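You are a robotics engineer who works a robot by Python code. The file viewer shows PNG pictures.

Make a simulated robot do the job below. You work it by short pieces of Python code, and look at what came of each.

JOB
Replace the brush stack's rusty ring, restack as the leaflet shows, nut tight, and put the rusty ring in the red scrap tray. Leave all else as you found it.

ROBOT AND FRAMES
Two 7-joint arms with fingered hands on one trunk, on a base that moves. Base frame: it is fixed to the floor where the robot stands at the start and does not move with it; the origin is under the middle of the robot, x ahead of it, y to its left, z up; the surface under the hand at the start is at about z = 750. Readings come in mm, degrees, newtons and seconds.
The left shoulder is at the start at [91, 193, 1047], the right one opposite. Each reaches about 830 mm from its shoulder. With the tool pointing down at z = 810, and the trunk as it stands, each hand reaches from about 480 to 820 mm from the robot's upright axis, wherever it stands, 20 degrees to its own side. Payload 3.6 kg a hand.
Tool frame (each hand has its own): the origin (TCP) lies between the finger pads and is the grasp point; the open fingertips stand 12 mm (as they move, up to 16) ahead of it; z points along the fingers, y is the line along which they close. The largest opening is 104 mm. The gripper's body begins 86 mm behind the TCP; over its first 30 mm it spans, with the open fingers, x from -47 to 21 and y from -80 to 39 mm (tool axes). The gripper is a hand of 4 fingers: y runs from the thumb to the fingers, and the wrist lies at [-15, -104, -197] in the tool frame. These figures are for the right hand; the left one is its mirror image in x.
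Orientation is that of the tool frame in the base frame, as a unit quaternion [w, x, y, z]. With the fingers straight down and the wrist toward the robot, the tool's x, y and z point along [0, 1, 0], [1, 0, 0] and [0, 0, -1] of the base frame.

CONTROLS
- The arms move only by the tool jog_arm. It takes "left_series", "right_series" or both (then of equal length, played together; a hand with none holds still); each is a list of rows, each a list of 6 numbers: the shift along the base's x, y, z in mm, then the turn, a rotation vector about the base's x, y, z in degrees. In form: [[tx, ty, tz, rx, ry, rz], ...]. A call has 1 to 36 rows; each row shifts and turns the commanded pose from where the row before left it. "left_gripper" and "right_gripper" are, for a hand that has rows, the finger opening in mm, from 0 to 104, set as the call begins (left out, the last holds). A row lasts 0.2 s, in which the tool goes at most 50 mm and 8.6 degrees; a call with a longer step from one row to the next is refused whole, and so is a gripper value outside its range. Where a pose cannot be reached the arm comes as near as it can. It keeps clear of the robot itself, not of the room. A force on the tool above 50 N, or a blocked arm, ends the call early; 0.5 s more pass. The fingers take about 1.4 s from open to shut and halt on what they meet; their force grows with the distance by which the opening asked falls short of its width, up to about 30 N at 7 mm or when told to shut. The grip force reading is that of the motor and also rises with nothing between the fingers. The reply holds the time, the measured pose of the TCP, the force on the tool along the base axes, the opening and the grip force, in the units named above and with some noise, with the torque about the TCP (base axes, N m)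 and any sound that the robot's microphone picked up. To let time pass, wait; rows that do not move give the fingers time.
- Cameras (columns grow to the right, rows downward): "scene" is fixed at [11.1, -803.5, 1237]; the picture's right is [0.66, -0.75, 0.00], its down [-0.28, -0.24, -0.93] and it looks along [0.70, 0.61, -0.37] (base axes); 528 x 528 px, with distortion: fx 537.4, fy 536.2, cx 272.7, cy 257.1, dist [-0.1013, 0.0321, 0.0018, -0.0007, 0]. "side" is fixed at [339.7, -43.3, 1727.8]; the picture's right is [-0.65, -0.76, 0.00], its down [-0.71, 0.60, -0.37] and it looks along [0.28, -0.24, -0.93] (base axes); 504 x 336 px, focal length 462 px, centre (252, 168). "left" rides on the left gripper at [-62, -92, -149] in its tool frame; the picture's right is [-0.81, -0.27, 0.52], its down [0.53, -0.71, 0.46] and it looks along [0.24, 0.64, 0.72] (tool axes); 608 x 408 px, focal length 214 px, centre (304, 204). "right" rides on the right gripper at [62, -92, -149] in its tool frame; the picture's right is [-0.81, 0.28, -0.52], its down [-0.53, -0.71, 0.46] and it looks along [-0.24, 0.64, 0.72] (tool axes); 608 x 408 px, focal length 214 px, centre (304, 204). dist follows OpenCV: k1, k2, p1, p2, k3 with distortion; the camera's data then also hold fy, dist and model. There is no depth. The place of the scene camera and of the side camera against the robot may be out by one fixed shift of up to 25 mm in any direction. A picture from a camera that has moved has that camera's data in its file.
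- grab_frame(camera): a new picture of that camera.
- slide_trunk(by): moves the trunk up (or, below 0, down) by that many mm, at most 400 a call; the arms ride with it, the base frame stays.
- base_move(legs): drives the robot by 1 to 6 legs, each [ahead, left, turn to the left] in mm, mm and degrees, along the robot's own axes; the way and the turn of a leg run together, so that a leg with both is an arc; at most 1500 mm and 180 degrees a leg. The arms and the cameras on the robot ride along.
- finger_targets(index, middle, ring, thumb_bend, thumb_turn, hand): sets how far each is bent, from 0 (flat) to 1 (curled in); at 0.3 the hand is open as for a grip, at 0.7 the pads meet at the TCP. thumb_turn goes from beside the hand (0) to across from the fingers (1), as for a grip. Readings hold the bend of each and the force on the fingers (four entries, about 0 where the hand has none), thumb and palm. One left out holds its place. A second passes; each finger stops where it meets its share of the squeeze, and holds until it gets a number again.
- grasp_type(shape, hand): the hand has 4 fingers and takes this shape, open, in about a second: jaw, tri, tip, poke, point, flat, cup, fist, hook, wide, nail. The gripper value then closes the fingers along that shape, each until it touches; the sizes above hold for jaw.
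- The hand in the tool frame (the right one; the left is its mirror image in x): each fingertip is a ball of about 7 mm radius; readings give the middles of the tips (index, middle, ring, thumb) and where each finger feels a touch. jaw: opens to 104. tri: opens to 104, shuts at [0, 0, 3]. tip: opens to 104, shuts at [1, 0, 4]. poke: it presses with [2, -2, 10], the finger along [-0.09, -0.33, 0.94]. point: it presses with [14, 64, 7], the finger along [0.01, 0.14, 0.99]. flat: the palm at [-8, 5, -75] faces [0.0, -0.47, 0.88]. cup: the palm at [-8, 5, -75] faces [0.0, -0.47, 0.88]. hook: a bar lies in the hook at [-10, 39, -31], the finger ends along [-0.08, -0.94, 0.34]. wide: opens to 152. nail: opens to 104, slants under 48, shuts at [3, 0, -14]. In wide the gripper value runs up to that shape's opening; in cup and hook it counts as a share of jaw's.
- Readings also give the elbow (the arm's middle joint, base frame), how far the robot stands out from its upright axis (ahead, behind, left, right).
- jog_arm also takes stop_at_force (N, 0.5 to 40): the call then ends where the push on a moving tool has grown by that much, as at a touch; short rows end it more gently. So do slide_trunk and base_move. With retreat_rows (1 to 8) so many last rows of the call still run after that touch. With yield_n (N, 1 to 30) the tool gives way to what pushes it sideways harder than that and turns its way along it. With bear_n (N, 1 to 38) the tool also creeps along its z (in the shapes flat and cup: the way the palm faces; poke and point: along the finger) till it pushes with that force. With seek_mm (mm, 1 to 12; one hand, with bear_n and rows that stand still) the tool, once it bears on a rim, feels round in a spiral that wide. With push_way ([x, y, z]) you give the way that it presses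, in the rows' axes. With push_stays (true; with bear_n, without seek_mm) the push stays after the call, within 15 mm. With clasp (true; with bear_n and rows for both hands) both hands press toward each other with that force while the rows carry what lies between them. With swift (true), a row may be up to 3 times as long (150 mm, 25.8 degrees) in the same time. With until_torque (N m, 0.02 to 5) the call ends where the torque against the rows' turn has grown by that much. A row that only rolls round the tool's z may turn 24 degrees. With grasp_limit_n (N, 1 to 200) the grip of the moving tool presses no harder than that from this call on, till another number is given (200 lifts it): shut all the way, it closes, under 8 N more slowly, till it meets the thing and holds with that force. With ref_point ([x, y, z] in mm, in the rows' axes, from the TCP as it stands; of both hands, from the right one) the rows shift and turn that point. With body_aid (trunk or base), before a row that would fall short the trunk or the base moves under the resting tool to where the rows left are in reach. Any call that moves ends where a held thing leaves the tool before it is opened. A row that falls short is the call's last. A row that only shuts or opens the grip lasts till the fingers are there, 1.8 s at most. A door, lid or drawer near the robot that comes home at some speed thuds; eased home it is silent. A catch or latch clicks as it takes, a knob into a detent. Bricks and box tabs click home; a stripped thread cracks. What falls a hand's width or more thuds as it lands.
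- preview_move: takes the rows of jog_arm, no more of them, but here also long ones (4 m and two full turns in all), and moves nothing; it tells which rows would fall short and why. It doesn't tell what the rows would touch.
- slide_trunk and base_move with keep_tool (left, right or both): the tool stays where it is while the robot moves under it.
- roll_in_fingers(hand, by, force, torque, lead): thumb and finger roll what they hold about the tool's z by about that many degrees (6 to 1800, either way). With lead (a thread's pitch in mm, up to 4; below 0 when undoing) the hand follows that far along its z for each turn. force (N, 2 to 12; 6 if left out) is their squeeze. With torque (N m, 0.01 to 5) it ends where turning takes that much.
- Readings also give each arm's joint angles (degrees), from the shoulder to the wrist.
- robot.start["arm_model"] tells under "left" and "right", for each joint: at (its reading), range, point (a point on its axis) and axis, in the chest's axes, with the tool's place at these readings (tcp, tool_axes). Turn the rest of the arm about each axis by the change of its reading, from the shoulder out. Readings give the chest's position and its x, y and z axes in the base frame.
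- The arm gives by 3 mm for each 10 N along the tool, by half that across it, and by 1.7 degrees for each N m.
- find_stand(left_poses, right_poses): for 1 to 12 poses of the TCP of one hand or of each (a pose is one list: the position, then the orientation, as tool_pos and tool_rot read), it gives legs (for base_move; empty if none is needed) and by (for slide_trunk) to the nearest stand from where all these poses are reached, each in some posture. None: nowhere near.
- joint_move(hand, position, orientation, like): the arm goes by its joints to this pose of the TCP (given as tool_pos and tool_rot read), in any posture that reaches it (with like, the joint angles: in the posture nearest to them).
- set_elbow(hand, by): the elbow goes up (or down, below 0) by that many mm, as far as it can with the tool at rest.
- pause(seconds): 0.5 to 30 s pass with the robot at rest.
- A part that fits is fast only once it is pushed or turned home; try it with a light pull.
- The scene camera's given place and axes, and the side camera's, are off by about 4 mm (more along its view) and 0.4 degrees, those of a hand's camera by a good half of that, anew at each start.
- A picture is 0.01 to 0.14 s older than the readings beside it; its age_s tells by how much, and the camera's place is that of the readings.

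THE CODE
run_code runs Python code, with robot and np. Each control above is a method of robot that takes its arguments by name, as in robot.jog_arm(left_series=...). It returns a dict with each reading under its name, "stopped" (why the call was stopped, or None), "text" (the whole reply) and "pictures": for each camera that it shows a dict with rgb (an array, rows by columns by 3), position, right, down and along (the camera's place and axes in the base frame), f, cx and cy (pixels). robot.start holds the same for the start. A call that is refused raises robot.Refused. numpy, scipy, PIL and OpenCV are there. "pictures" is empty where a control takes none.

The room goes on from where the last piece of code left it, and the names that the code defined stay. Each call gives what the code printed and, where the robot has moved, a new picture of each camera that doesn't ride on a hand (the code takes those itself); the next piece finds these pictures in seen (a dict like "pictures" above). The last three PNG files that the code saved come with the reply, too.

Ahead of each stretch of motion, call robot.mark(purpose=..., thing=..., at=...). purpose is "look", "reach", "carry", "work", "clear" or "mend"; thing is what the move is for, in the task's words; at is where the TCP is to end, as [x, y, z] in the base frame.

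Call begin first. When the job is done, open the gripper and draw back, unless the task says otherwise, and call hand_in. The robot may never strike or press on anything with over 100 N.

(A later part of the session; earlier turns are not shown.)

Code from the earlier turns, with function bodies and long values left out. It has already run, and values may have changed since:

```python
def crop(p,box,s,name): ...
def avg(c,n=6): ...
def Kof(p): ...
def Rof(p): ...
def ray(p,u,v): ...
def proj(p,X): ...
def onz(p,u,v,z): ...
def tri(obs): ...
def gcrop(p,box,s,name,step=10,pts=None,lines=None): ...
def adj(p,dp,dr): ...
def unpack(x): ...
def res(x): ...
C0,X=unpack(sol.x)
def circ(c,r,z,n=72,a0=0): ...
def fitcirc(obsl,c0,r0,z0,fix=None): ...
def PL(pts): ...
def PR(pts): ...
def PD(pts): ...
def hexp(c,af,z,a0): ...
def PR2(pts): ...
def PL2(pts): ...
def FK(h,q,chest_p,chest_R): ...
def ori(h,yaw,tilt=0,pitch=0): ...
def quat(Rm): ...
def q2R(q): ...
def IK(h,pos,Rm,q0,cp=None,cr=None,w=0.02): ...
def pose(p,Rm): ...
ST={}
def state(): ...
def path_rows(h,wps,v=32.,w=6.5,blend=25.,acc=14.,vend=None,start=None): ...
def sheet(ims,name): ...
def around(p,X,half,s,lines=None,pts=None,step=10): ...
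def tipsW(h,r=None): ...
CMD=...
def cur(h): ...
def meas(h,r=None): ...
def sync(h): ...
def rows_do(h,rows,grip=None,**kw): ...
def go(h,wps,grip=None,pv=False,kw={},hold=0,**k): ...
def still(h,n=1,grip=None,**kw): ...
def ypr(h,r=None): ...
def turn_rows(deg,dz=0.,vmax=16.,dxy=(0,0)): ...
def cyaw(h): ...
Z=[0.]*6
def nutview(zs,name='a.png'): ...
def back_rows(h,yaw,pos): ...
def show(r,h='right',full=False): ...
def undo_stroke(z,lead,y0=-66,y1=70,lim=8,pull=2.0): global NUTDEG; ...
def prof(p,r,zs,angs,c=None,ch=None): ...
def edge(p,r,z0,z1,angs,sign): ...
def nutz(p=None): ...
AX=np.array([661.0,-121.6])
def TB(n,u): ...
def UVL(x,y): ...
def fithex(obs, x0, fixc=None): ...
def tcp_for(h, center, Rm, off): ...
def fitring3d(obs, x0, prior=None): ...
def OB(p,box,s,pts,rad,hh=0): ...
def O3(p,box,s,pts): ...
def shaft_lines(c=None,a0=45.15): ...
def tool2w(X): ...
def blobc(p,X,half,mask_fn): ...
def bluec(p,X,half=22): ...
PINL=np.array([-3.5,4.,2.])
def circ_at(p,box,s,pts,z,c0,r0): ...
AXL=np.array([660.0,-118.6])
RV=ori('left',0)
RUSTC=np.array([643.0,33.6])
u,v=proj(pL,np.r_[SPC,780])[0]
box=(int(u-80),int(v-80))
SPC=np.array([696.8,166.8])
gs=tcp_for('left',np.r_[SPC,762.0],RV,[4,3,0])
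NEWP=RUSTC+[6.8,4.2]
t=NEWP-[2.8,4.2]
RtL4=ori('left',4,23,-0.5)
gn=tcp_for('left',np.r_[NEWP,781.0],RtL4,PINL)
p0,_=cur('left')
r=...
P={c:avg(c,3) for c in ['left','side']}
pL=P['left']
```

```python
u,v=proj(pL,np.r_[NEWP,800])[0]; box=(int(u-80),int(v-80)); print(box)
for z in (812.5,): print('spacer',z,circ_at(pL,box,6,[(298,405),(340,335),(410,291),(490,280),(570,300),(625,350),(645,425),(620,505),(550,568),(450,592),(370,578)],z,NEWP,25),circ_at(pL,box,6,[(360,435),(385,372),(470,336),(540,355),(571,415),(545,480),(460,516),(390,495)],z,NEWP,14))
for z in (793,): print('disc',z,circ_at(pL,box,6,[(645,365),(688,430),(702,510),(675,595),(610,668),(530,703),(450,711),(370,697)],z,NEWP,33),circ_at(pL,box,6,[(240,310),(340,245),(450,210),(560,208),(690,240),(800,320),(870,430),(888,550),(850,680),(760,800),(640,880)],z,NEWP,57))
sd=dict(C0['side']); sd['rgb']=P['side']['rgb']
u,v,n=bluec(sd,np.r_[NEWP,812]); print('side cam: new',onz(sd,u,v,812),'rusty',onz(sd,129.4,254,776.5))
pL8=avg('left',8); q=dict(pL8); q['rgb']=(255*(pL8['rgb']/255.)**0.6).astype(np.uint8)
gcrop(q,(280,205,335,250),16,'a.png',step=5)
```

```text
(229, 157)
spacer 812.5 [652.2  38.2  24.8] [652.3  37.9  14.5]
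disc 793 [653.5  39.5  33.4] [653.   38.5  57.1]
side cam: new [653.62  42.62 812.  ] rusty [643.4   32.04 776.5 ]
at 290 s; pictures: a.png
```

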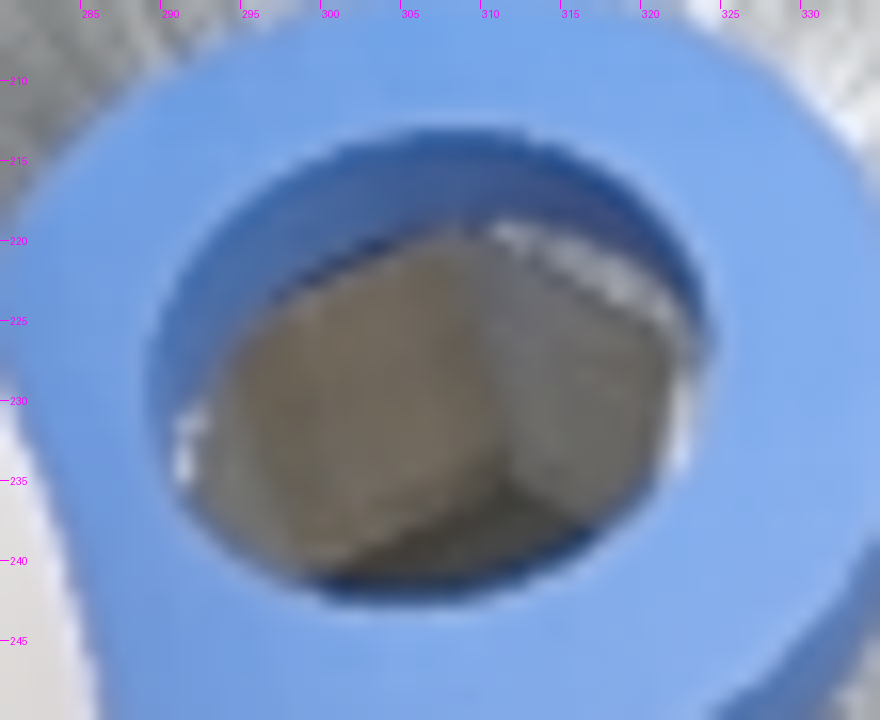

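```python
def ang(p,a,b,z):
    d=onz(p,*b,z)-onz(p,*a,z); return round(np.degrees(np.arctan2(d[1],d[0]))%60,1),round(np.hypot(d[0],d[1]),1)
print(ang(pL8,(298,241),(311.7,235),777),ang(pL8,(311.7,235),(317.5,238.7),777),ang(pL8,(294,226.5),(308.5,219),801.5),ang(pL8,(308.5,219),(322.3,226),801.5),ang(pL8,(322.3,226),(321.3,235),801.5))
for uv,z in [((294,226.5),801.5),((308.5,219),801.5),((322.3,226),801.5),((311.7,235),777)]:
    d=onz(pL8,*uv,z)[:2]-[653,38.8]; print(np.round(d,1),round(np.degrees(np.arctan2(d[1],d[0]))%60,1))
NEWC=np.array([653.0,38.8])
gn=tcp_for('left',np.r_[NEWC,781.0],RtL4,[-3.5,3,2]); print(gn)
r=go('left',[(gn+[-0.5,-0.4,0.8],None,7)],hold=1,grip=136,kw=dict(stop_at_force=4)); assert not r['stopped']
print(tipsW('left'))
r=still('left',3,grip=0,grasp_limit_n=200); print(r['left_fingertips'],r.get('left_touch')); print(tipsW('left'))
assert r['left_gripper_force']>22
robot.mark(purpose='carry',thing='new ring with its spacer',at=[654,-115,877])
r=rows_do('left',[[0,0,d,0,0,0] for d in (1.5,3,5,7,7,4)]); print(r['left_fingertips'],r.get('left_touch')); print(tipsW('left'))
P={c:avg(c,4) for c in ['left','side','scene']}
pL=P['left']
sheet([around(pL,np.r_[NEWC,815],85,6),gcrop(P['side'],(70,190,190,310),5,None)],'a.png')
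```

```text
(np.float64(39.9), np.float64(14.6)) (np.float64(37.6), np.float64(7.2)) (np.float64(45.0), np.float64(14.7)) (np.float64(41.5), np.float64(14.9)) (np.float64(39.5), np.float64(9.0))
[11.   9.6] 41.1
[14.9 -4.5] 43.0
[  3.7 -14.4] 44.5
[13.2 -3.8] 44.1
[649.72  42.58 781.45]
t 290.5 pos [649.8, 39.9, 782.7] F [0.5, -0.3, -0.1] T [-0.02, 0.01, -0.02] w 135.6 gf 0.1 ff [0.1, 0.0, 0.1, 0.0, 0.1]     meas-cmd [ 0.58 -2.28  0.45] [-0.03 -0.01 -0.01]
[[723.43  42.29 792.24]
 [723.78  56.92 784.86]
 [723.12  73.93 781.43]
 [574.53  38.77 789.41]]
t 292.6 pos [649.6, 40.0, 783.2] F [-1.3, 0.1, 1.2] T [-0.03, -0.05, 0.03] w 112.2 gf 30.0 ff [19.8, 13.3, 0.3, 35.9, 0.0]     meas-cmd [ 0.38 -2.18  0.95] [-0.03 -0.17  0.02]
[[-7.3, 65.7, -1.8], [12.1, 63.0, 3.0], [26.8, 57.1, -0.2], [-1.6, -58.8, 1.5]] [[-5.4, 60.8, -9.9], [9.6, 58.7, 2.6], [24.9, 53.1, -4.2], [-2.0, -53.7, -9.2]]
[[715.5   38.61 788.48]
 [711.83  54.36 776.44]
 [704.94  68.69 773.56]
 [591.1   33.82 781.76]]
t 294.1 pos [650.6, 43.7, 809.5] F [0.3, 0.9, -4.2] T [0.0, -0.04, 0.01] w 102.0 gf 30.5 ff [23.0, 15.7, 4.5, 44.1, 0.0]     meas-cmd [ 1.38  1.52 -0.25] [-0.03 -0.01 -0.01]
[[-6.9, 66.9, -2.7], [11.4, 63.8, 2.3], [28.2, 56.6, 0.4], [-0.1, -57.9, 0.9]] [[-7.1, 61.6, -8.9], [10.9, 60.8, 2.0], [25.9, 54.1, -3.9], [-1.5, -52.0, -12.2]]
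[[717.66  43.07 815.28]
 [713.63  57.71 803.49]
 [705.37  73.38 798.6 ]
 [592.88  39.23 808.2 ]]
at 294 s; pictures: scene, side, a.png
```

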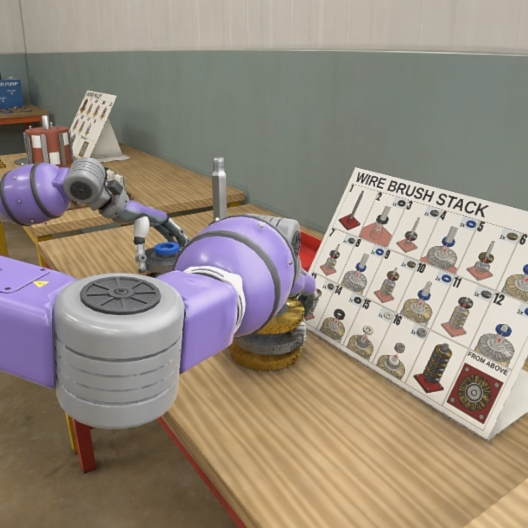

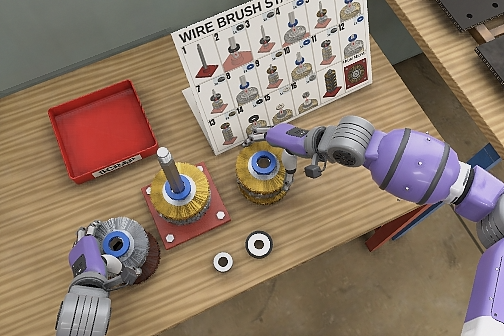

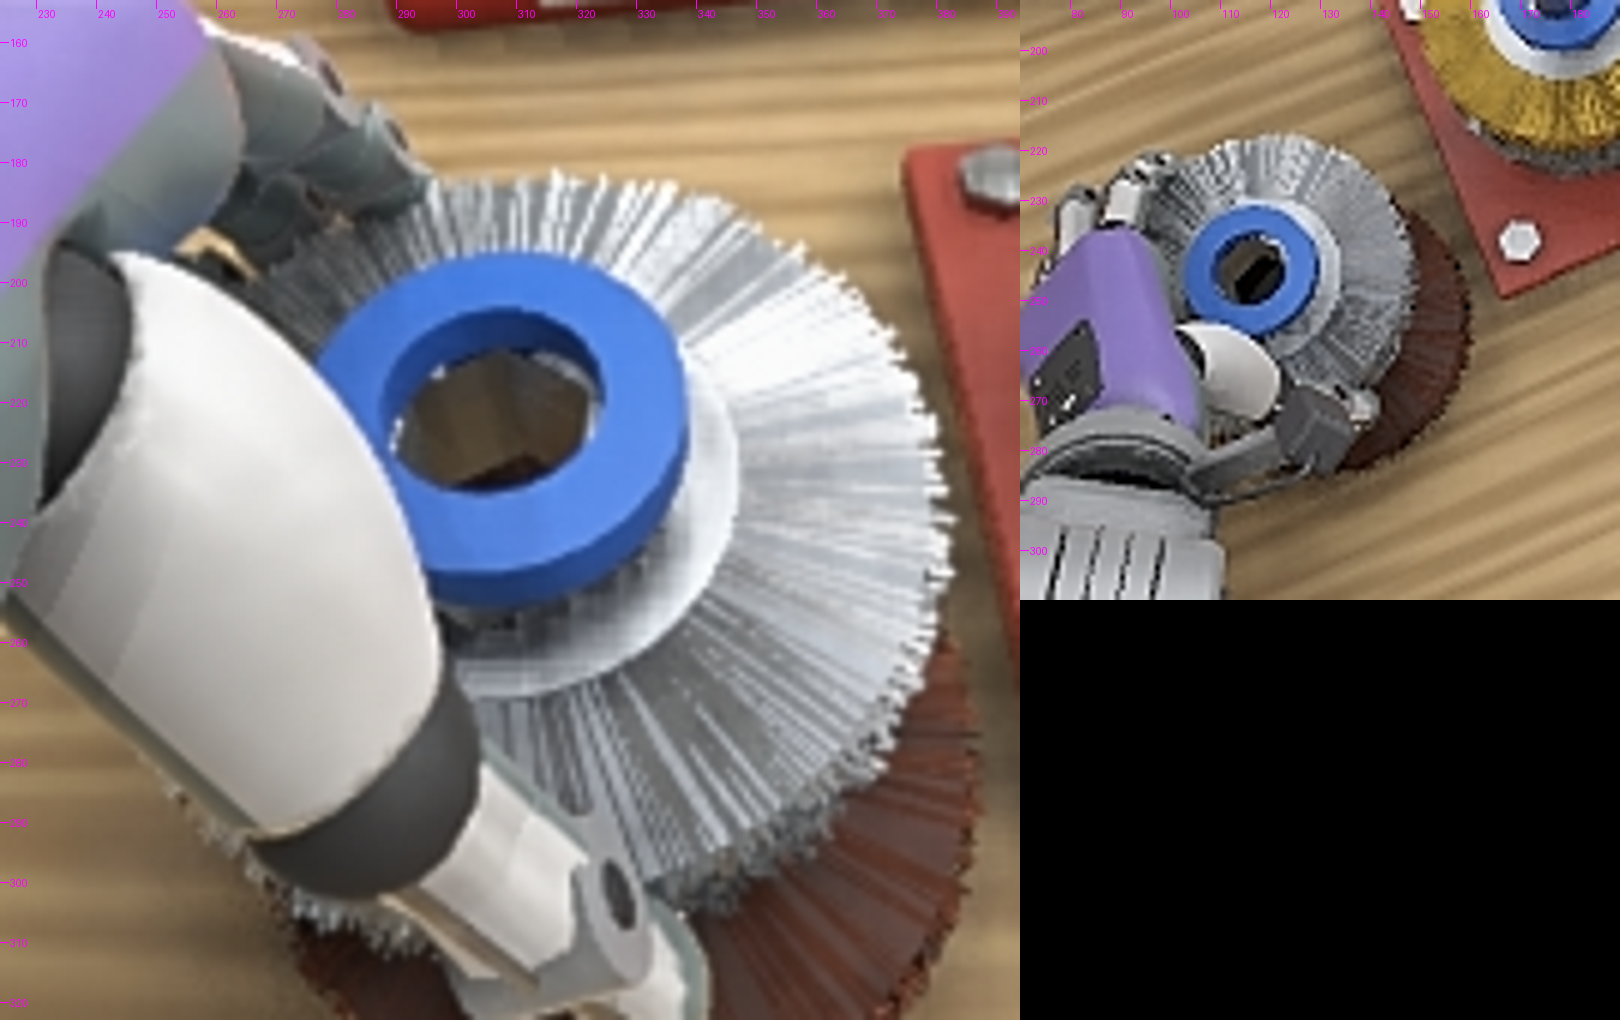

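```python
u,v=proj(pL,np.r_[NEWC,815])[0]; box=(int(u-85),int(v-85)); print(box)
o=OB(pL,box,6,[(685,365),(722,415),(739,490),(722,565),(670,635),(600,678),(520,697),(470,697)],33.2)+OB(pL,box,6,[(265,280),(330,232),(440,185),(560,180),(680,195),(790,255),(880,340),(930,450),(935,570),(895,690),(820,790),(720,860),(650,882),(300,905),(215,835)],57.3)
osp=OB(pL,box,6,[(318,360),(365,298),(440,260),(520,250),(600,272),(660,325),(683,400),(660,480),(590,542),(500,572),(432,568)],25,20)+OB(pL,box,6,[(383,410),(405,348),(480,308),(560,320),(604,380),(582,450),(500,492),(420,478)],14.4,20)
x1=fitring3d(o,[653,39,820,0,0]); print(x1); x2=fitring3d(osp,[653,39,820,0,0]); print(x2); x3=fitring3d(o+osp,[653,39,820,0,0]); print(x3[0])
tp,tR=meas('left'); cN=tR.T@(x3[0][:3]-tp); print('rim-top centre in tool frame',cN)
```

```text
(224, 153)
(array([655.2,  39.7, 821.9,  -0.2,   0.8]), array([-1.6, -0.9, -0.2,  0.2,  0.3, -0.2, -1. , -1.4, -1.7, -0. ,  1.7, -0.1,  0.6, -0.8, -0.1,  0.2,  0.4,  0.6,  0.7,  0.2, -0.8,  1.5, -0.3]))
(array([659.2,  38. , 815.4,   2.1,  -2.8]), array([-0.2,  0.1, -0.2, -0.1, -0.2, -0.3, -0.2,  0. , -0.2,  0.1,  0.1, -0.1,  0.2,  0.3,  0.6,  0.5,  0.2, -0.1,  0.3]))
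[657.5  38.1 817.3   1.1  -1.8]
rim-top centre in tool frame [-8.61  6.56 -4.75]
at 294 s; pictures: none, as the robot has not moved
```

```python
RtL8=ori('left',8,23,-0.5); t=np.array([654.0,-114.6])
p0,_=cur('left')
r=go('left',[(np.r_[p0[:2],1040],RtL8),(np.r_[t+[-4,50],1072],None),(np.r_[t,1070],None,18),(np.r_[t,1053],None,8)],pv=True,blend=14,acc=9,hold=1); assert not r['stopped']
print(r['left_fingertips'],r.get('left_touch'))
P={c:avg(c,4) for c in ['left','side','scene']}
pL=P['left']; sc=dict(C0['scene']); sc['rgb']=P['scene']['rgb']; sd=dict(C0['side']); sd['rgb']=P['side']['rgb']
sheet([around(pL,np.r_[AX,1060],60,7,[circ(AXL,8.4,1038.6)]),gcrop(sc,(175,115,265,195),9,None)],'a.png')
gcrop(sd,(125,105,205,185),9,'b.png',lines=[proj(sd,circ([662.7,-122.1],8.4,1038.6))])
```

```text
19 rows; every row is in reach
t 299.1 pos [655.2, -114.6, 1053.0] F [0.4, 0.3, -4.4] T [0.04, 0.03, 0.02] w 101.6 gf 30.2 ff [22.9, 15.4, 4.0, 40.3, 0.0]     meas-cmd [ 1.2 -0.   0. ] [-0.08 -0.31  0.27]
[[-5.7, 65.6, -1.8], [10.2, 62.5, 3.5], [28.2, 56.6, 0.4], [-0.3, -59.3, 1.1]] [[-5.5, 62.1, -9.1], [9.9, 60.3, 3.0], [26.2, 52.7, -2.9], [-1.6, -52.7, -12.3]]
at 299 s; pictures: scene, side, a.png, b.png
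```

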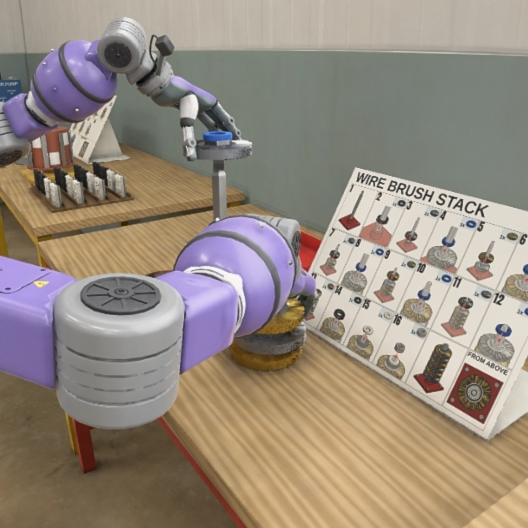

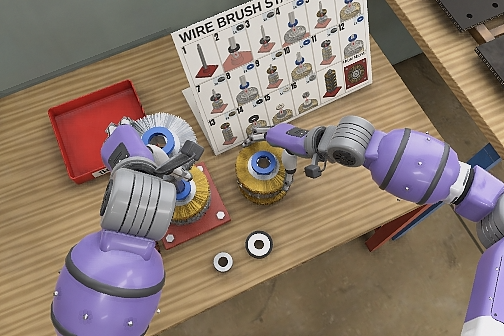

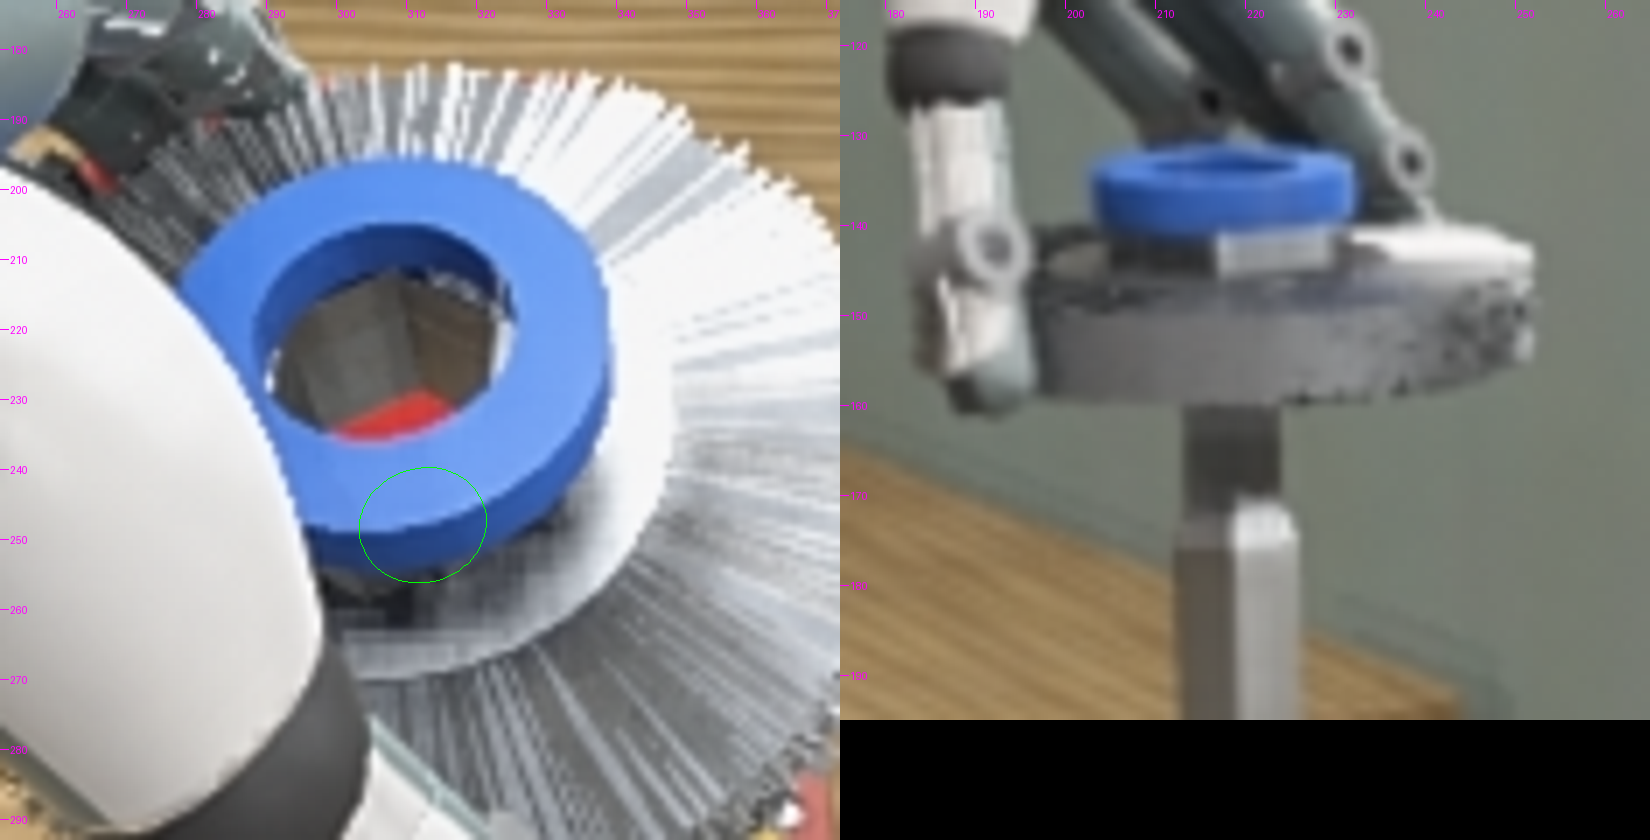

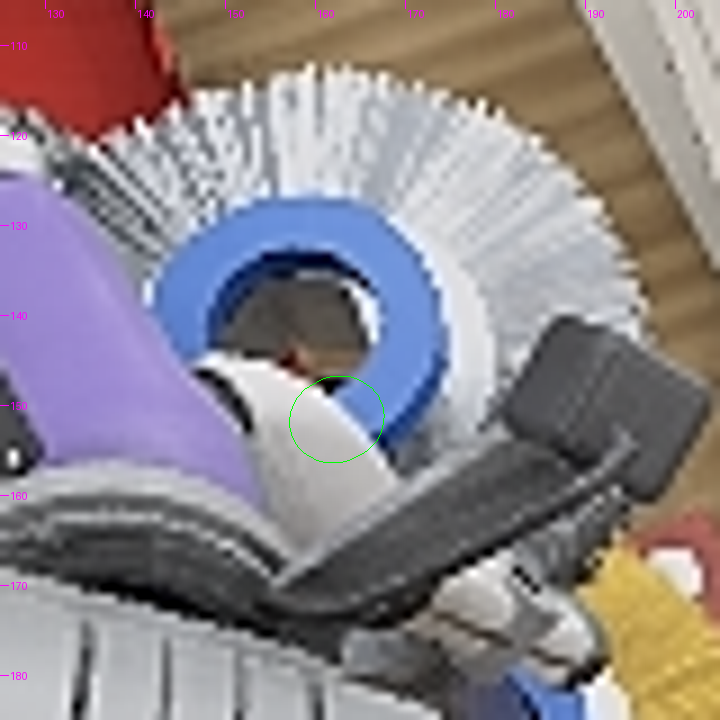

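```python
for z in (1080,1082,1084):
    print(z,circ_at(sd,(125,105),9,[(152,305),(185,240),(250,203),(320,196),(390,220),(432,275),(444,345),(420,400),(380,435)],z,AX,25),circ_at(sd,(125,105),9,[(205,325),(230,270),(300,249),(360,272),(381,325),(365,370)],z,AX,14))
# height of the spacer top from the scene camera
def zat(p,u,v,c):
    d=ray(p,u,v); o=p['position']; s=((np.array(c)-o[:2])@d[:2])/(d[:2]@d[:2]); X=o+s*d; return np.round(X,1)
print('spacer top',zat(sc,217.4,134.3,AX),'shaft top',zat(sc,218.3,158.6,AX))
u,v=proj(pL,np.r_[AX,1060])[0]; box=(int(u-60),int(v-60)); print(box)
for z in (1080,1082):
    print('hand cam',z,circ_at(pL,box,7,[(180,280),(230,215),(320,170),(410,156),(500,178),(575,240),(606,330),(580,420),(500,495),(400,530),(310,527)],z,AX,25))
for z in (1061,1063): print('disc',z,circ_at(pL,box,7,[(610,275),(658,340),(675,430),(655,520),(600,595),(520,650),(430,677),(350,678)],z,AX,33))
print(ang(pL,(box[0]+330/7,box[1]+434/7),(box[0]+422/7,box[1]+389/7),1046),ang(pL,(box[0]+298/7,box[1]+315/7),(box[0]+395/7,box[1]+272/7),1070.5),ang(pL,(box[0]+395/7,box[1]+272/7),(box[0]+498/7,box[1]+318/7),1070.5))
```

```text
1080 [ 661.5 -121.4   25.3] [ 662.  -121.2   15. ]
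1082 [ 660.5 -121.1   25.2] [ 661. -121.   15.]
1084 [ 659.5 -120.9   25.1] [ 660.  -120.7   14.9]
spacer top [ 661.8 -122.3 1081.7] shaft top [ 661.9 -122.4 1039.5]
(252, 173)
hand cam 1080 [ 662.  -119.1   25.4]
hand cam 1082 [ 660.5 -119.2   25. ]
disc 1061 [ 662.2 -119.    32.9]
disc 1063 [ 660.9 -119.1   32.5]
(np.float64(47.0), np.float64(13.8)) (np.float64(45.2), np.float64(13.0)) (np.float64(47.3), np.float64(14.8))
at 299 s; pictures: none, as the robot has not moved
```

```python
RtL7=ori('left',7,23,-0.5)
p0,_=cur('left')
r=go('left',[(p0+[0.2,-0.6,-6],RtL7,5),(p0+[0.2,-0.6,-58],None,5)],blend=2,kw=dict(stop_at_force=7),vend=4)
print(r['left_fingertips'],r.get('left_touch'))
P={c:avg(c,3) for c in ['left','side','scene']}
sheet([around(P['left'],np.r_[AX,1010],70,6),gcrop(P['scene'],(175,135,265,225),9,None)],'a.png')
```

```text
t 301.8 pos [654.5, -114.5, 996.4] F [-0.9, -0.7, -4.6] T [0.05, -0.02, 0.01] w 101.4 gf 30.5 ff [22.5, 15.3, 4.6, 41.3, 0.0]     meas-cmd [0.3 0.7 1.4] [ 0.09 -0.19  0.18]
[[-5.7, 65.6, -1.8], [10.8, 62.7, 3.7], [28.6, 56.5, 0.6], [-0.5, -58.9, 1.3]] [[-6.0, 62.3, -7.9], [9.8, 59.7, 3.8], [26.4, 52.5, -1.8], [-1.2, -52.7, -11.4]]
at 302 s; pictures: scene, side, a.png
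```

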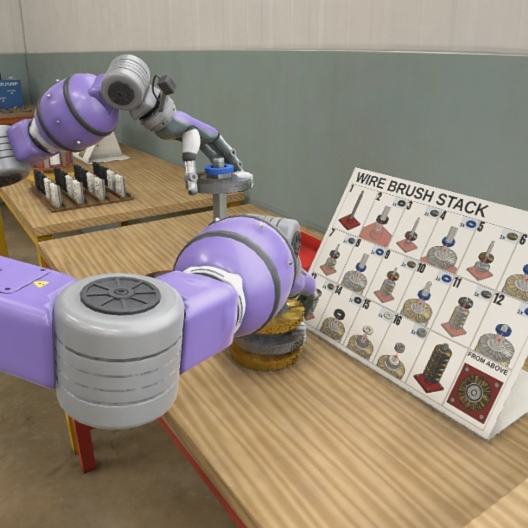

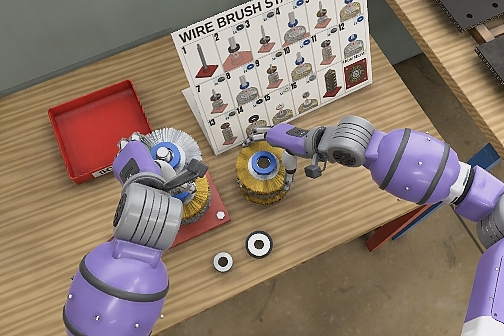

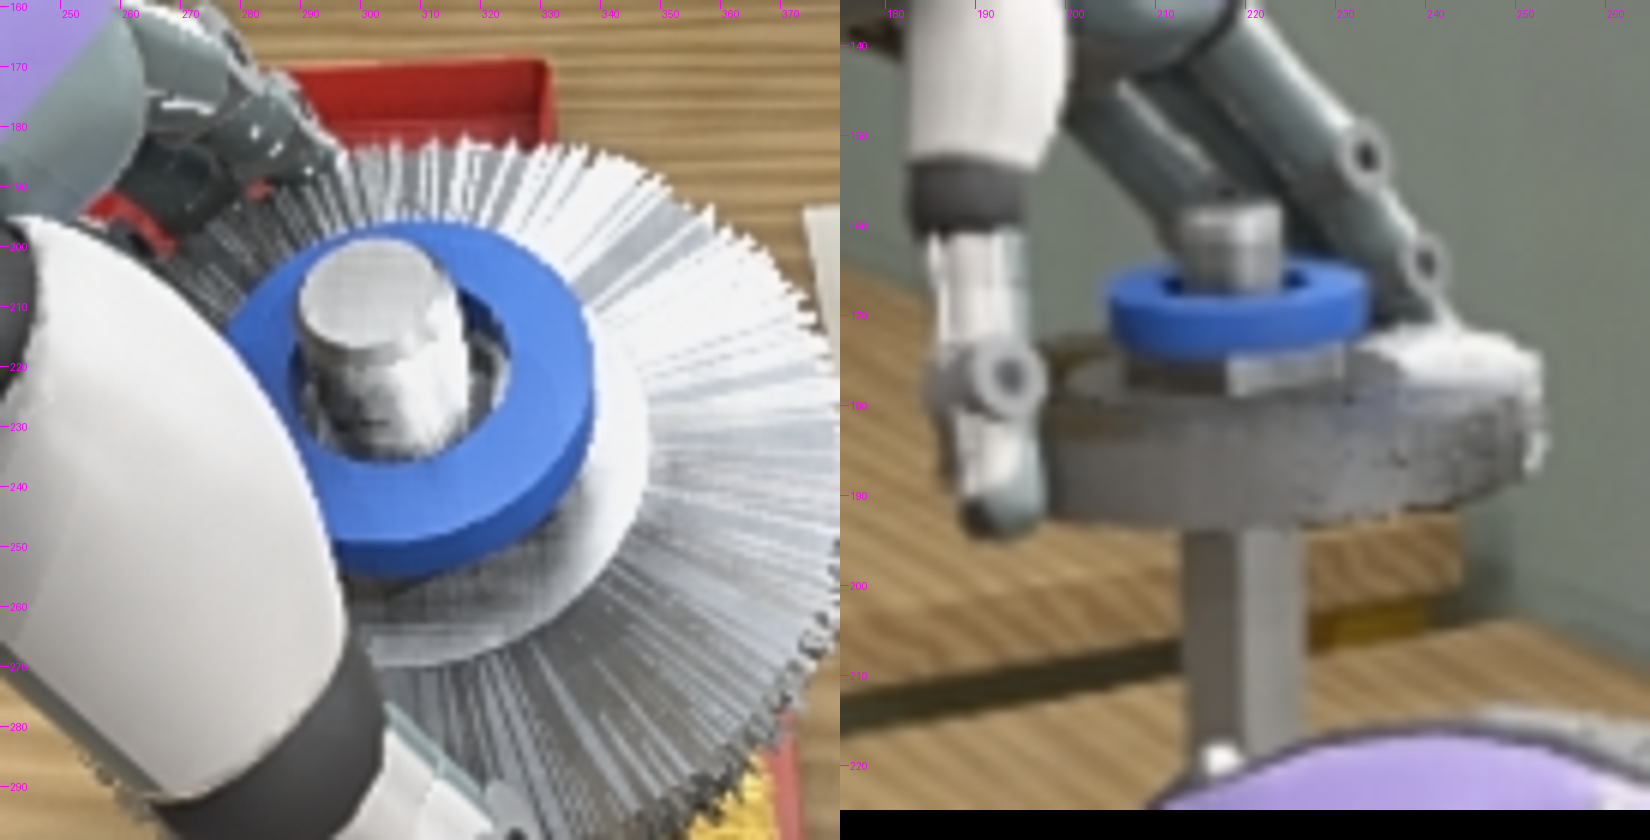

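```python
p0,_=cur('left')
rows=[[0,0,-4,0,0,0],[0,0,-6,0,0,0]]+[[0,-0.03,-8,0,0,0]]*12+[[0,0,-4,0,0,0],[0,0,-3,0,0,0]]+[[0,0,-1.5,0,0,0]]*8
r=rows_do('left',rows,stop_at_force=7)
print(r['left_fingertips'],r.get('left_touch'),'right',r['right_tool_pos'],r['right_force'],r['right_touch'])
P={c:avg(c,3) for c in ['left','side','scene','right']}
sheet([around(P['left'],np.r_[AX,920],90,4.5),gcrop(P['right'],(60,0,330,220),3.6,None)],'a.png')
```

```text
t 307.9 pos [653.9, -114.2, 884.1] F [0.8, 2.7, 0.9] T [0.02, -0.08, -0.04] w 99.1 gf 30.2 ff [17.1, 12.2, 2.8, 30.9, 0.0] ["stopped in row 21 (left hand): the force on the tool changed by as much as was asked; the commanded pose now lies on the row's line, as far along as the tool got"]    meas-cmd [0. 0. 0.] [0. 0. 0.]
[[-7.6, 62.3, 0.6], [13.2, 59.0, 3.1], [26.9, 52.9, 0.6], [1.0, -55.3, 1.5]] [[-8.0, 60.8, -0.5], [13.4, 57.5, 2.2], [27.2, 50.9, 1.2], [0.9, -53.4, -6.9]] right [593.1, -296.6, 830.3] [3.4, 0.2, 11.9] [[8.2, 57.7, 8.2], [-14.2, 62.8, 2.4], [-26.4, 55.4, 5.7], [3.4, -42.8, 2.0]]
at 316 s; pictures: scene, side, a.png
```

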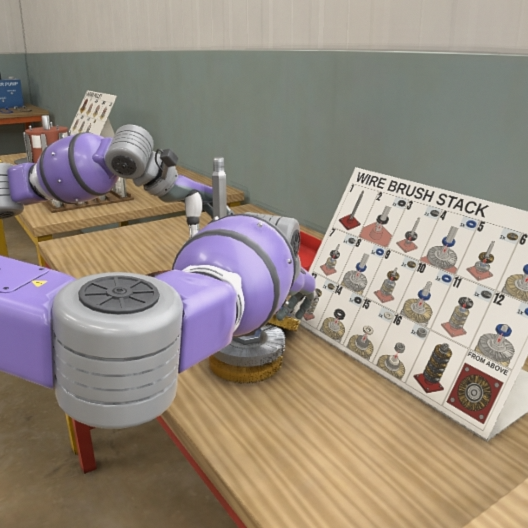

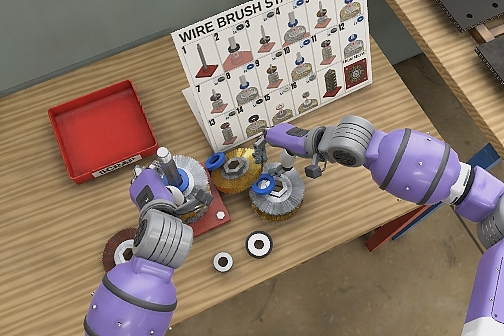

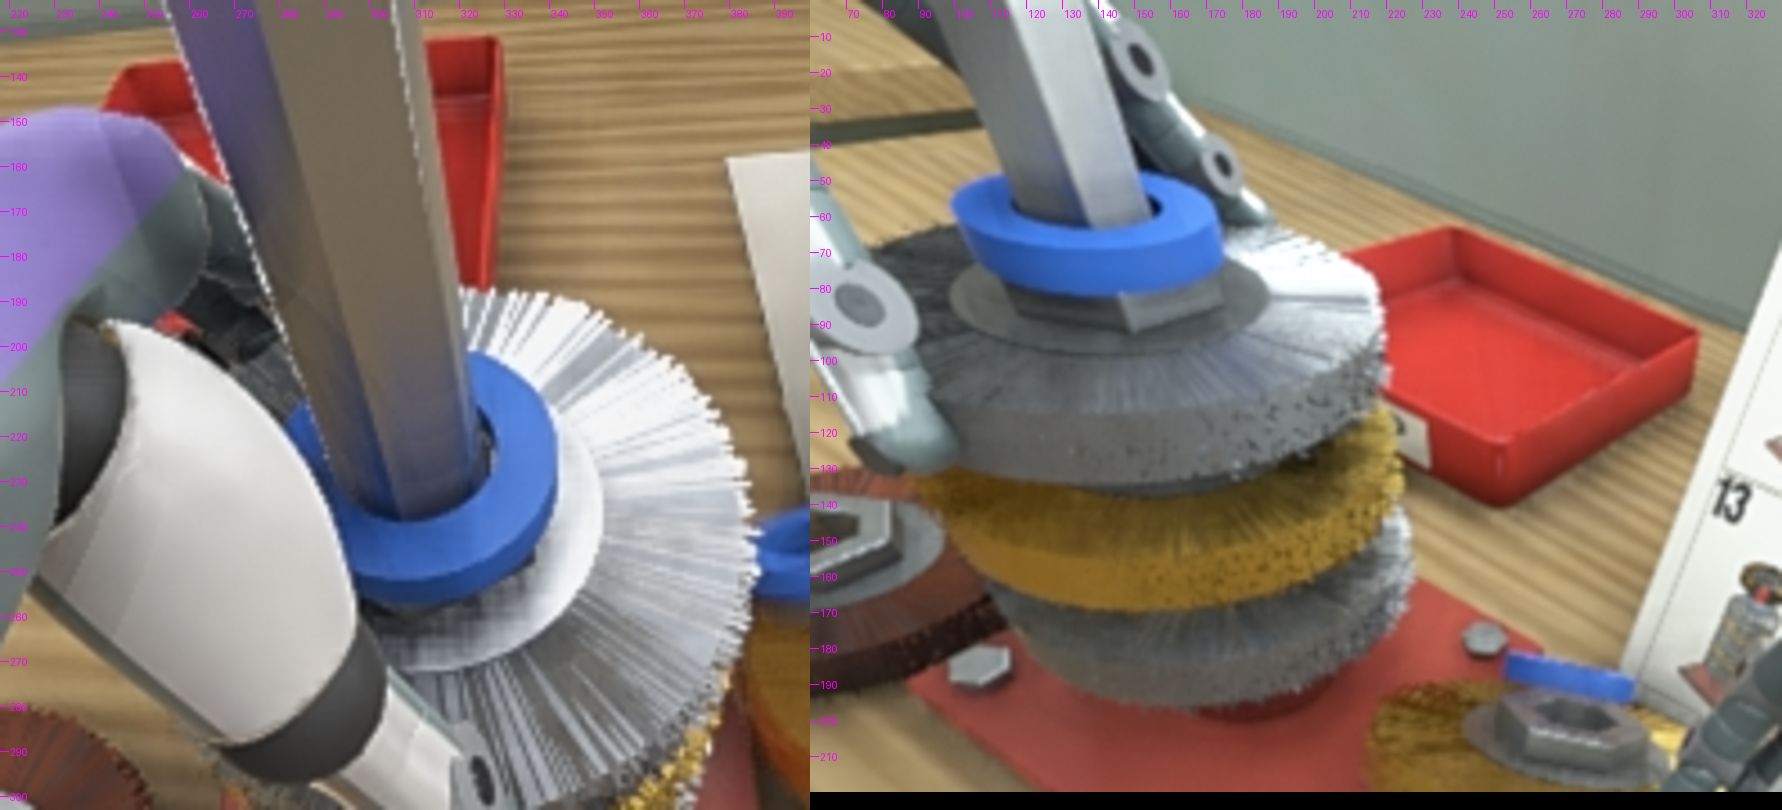

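```python
r=robot.pause(seconds=0.5); show(r,'right'); print(); show(r,'left'); print(); print(r['text'])
P={c:avg(c,4) for c in ['left','side','scene','right']}
gcrop(P['side'],(170,110,330,270),7,'a.png')
gcrop(P['right'],(160,120,420,380),4.5,'b.png',step=20)
gcrop(P['left'],(320,130,608,408),4,'c.png',step=20)
```

```text
t 318.0 pos [592.1, -295.8, 820.1] F [2.6, -0.3, 2.3] T [0.0, -0.02, 0.03] w 29.6 gf 4.4 ff [1.9, 0.0, 0.1, 1.0, 0.0]  
t 318.0 pos [656.3, -112.9, 884.9] F [-2.7, 4.1, 4.0] T [-0.07, -0.2, -0.04] w 102.2 gf 29.9 ff [17.4, 12.2, 3.1, 32.4, 0.1]  
clock: 318.0
left_tool_pos: [656.3, -112.9, 884.9]
left_tool_rot: [0.16, 0.649, 0.733, -0.126]
left_force: [-2.7, 4.1, 4.0]
left_mean force: [-1.91, 4.21, 4.46]
left_ft_torque: [-0.07, -0.2, -0.04]
left_grip_width: 102.2
left_gripper_force: 29.9
left_shape: wide
left_bend: [0.27, 0.31, 0.35, 0.3, 0.98]
left_finger forces: [17.4, 12.2, 3.1, 0.0, 32.4, 0.1]
left_fingertips: [[-6.9, 62.1, 2.0], [12.9, 56.5, 4.1], [28.0, 52.2, 1.6], [2.2, -58.3, 2.3]]
left_touch: [[-7.1, 60.4, 0.4], [13.4, 55.4, 4.1], [27.2, 51.6, 1.3], [0.9, -52.2, -7.5]]
left_joint angles: [110.7, 7.0, -65.9, 78.8, 39.6, -76.2, 79.2]
left_elbow: [396.6, 207.3, 977.2]
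right_tool_pos: [592.1, -295.8, 820.1]
right_tool_rot: [-0.138, 0.693, 0.692, 0.149]
right_force: [2.6, -0.3, 2.3]
right_mean force: [1.23, -0.5, 2.55]
right_ft_torque: [0.0, -0.02, 0.03]
right_grip_width: 29.6
right_gripper_force: 4.4
right_shape: wide
right_bend: [0.58, 0.62, 0.39, 0.61, 1.0]
right_finger forces: [1.9, 0.0, 0.1, 0.1, 1.0, 0.0]
right_fingertips: [[5.5, 23.0, 4.6], [-10.2, 18.1, 2.7], [-26.9, 46.4, 1.3], [0.9, -13.9, 1.4]]
right_touch: [[2.3, 24.3, 11.2], -, -, [0.4, -15.1, 9.2]]
right_joint angles: [102.8, 71.4, -70.8, 96.8, 85.6, -45.0, 31.0]
right_elbow: [210.6, -478.5, 1009.1]
trunk travel left (down, up): [-274.0, 262.0]
robot x, y, heading: [-3.1, 3.5, 0.1]
stands out: [727.0, 289.0, 276.0, 545.0]
chest position: [73.9, 0.7, 1057.1]
chest axes: [[0.814, -0.0003, -0.5809], [0.0, 1.0, -0.0005], [0.5809, 0.0004, 0.814]]
at 328 s; pictures: scene, side, a.png, b.png, c.png
```

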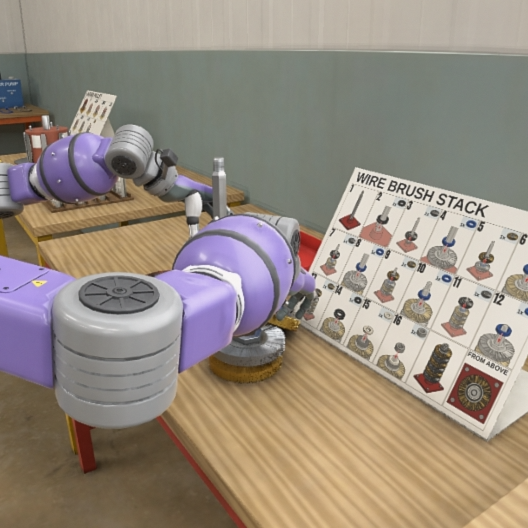

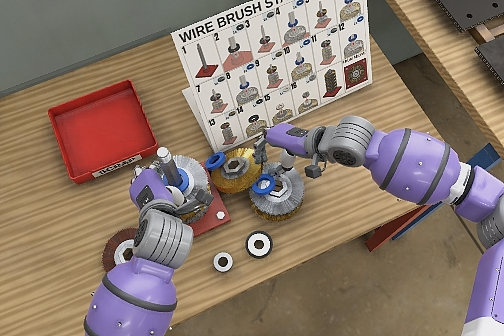

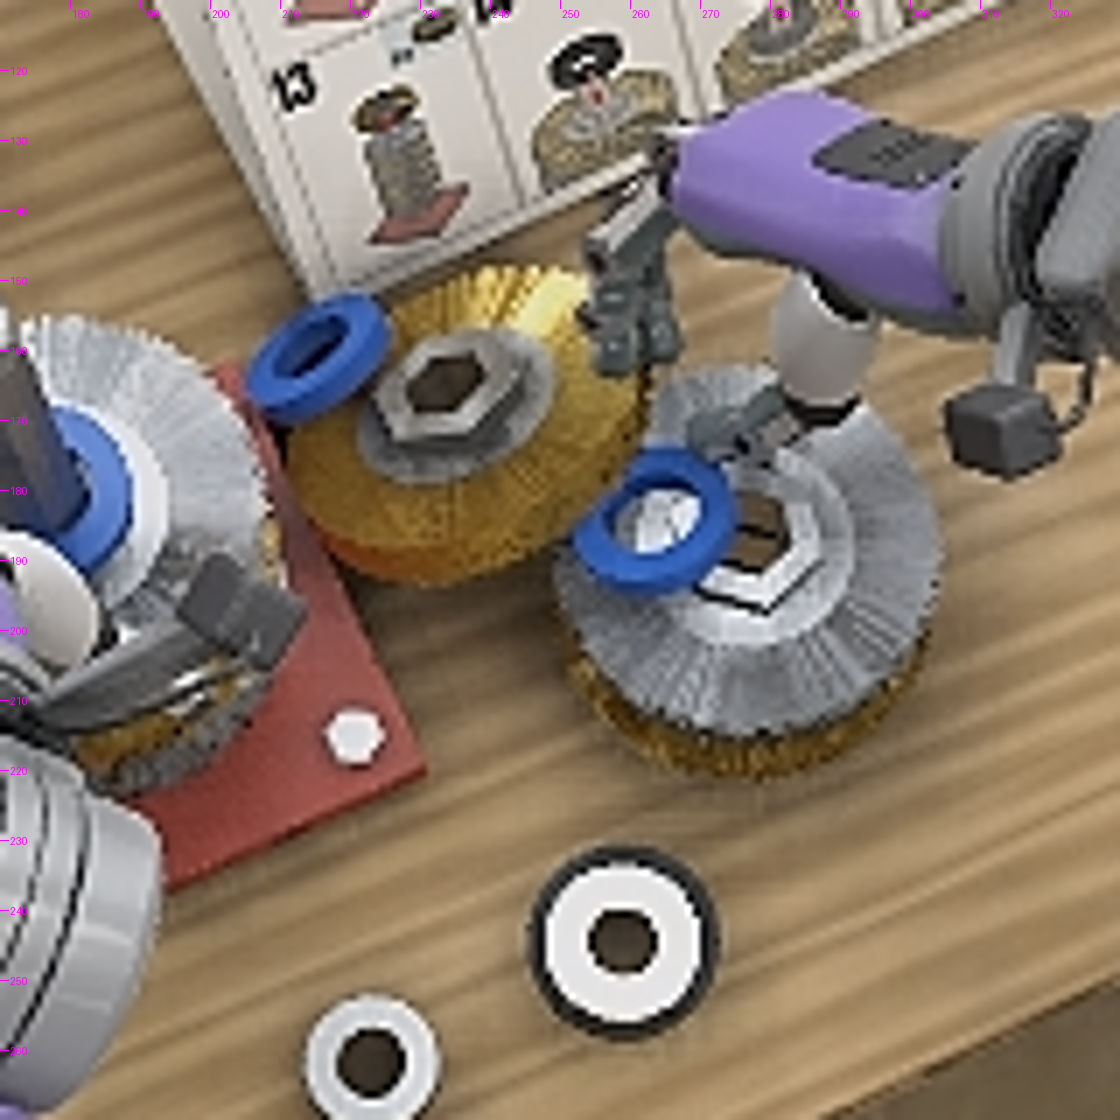

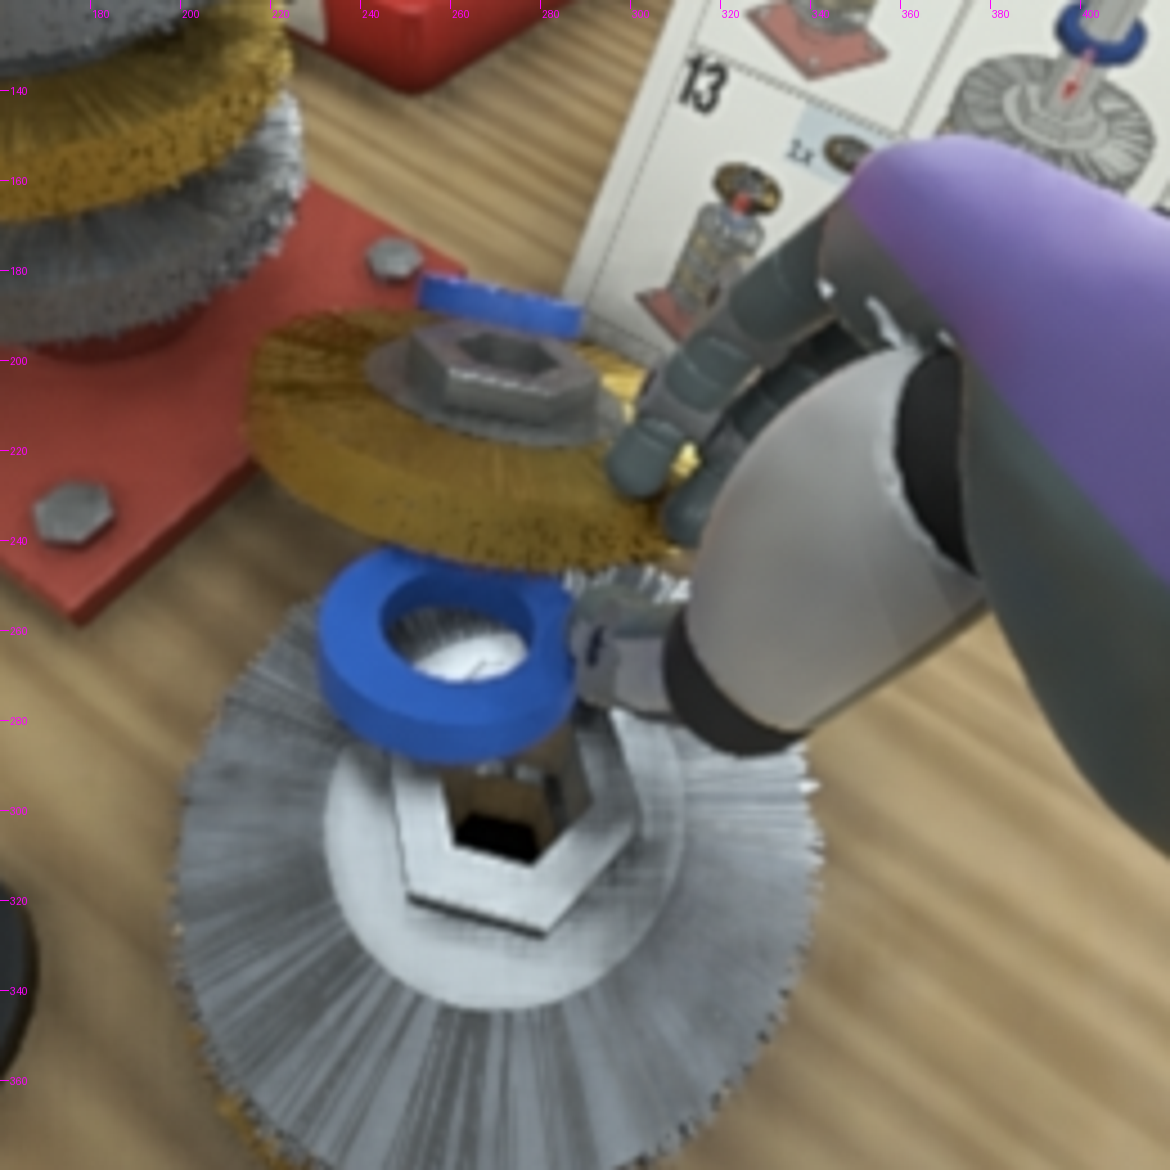

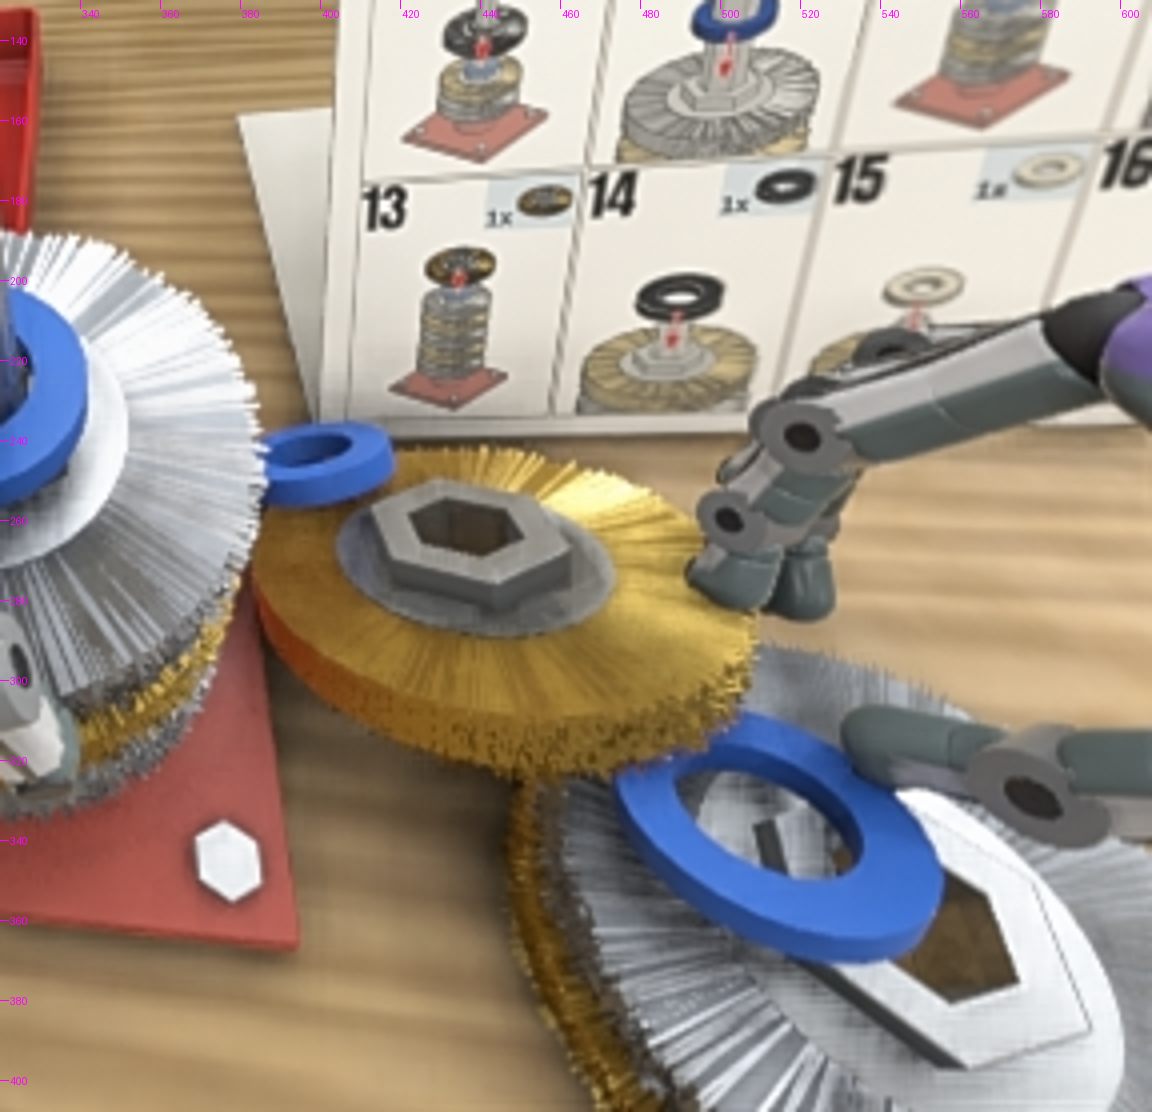

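```python
robot.mark(purpose='mend',thing='slipped brass ring and spacers',at=[592,-296,880])
sync('left'); CMD['left'][1]=RtL7
r=rows_do('left',[Z,Z,Z],grip=137)
CMD['right']=[np.array([591.5,-296.3,817.3]),ori('right',0,23,-0.5)]
p0,_=cur('right')
r=go('right',[(p0+[0,0,25],None,6),(p0+[-25,-45,75],None,16)],blend=8,grip=32)
print(r['right_fingertips'])
r=robot.pause(seconds=1.0); ST['r']=r
P={c:avg(c,4) for c in ['left','side','scene','right']}
gcrop(P['side'],(170,110,330,270),7,'a.png')
gcrop(P['right'],(130,100,390,360),4.5,'b.png',step=20)
gcrop(P['left'],(320,130,608,408),4,'c.png',step=20)
```

```text
t 332.6 pos [656.4, -112.9, 884.6] F [-0.3, 0.2, -0.1] T [-0.01, 0.01, -0.01] w 137.6 gf 0.0 ff [0.1, 0.0, 0.1, 0.1, 0.1]     meas-cmd [ 0.1  0.  -0.3] [-0.48 -0.19 -0.08]
t 335.3 pos [566.9, -341.2, 894.2] F [-0.2, -1.4, 0.2] T [-0.02, 0.0, -0.01] w 32.9 gf 0.1 ff [0.0, 0.0, 0.0, 0.1, 0.0]     meas-cmd [0.4 0.1 1.9] [ 0.42 -0.2  -0.22]
[[5.9, 22.2, 4.0], [-11.1, 23.4, 3.8], [-28.0, 24.9, 0.4], [0.3, -23.7, 3.1]]
at 336 s; pictures: scene, side, a.png, b.png, c.png
```

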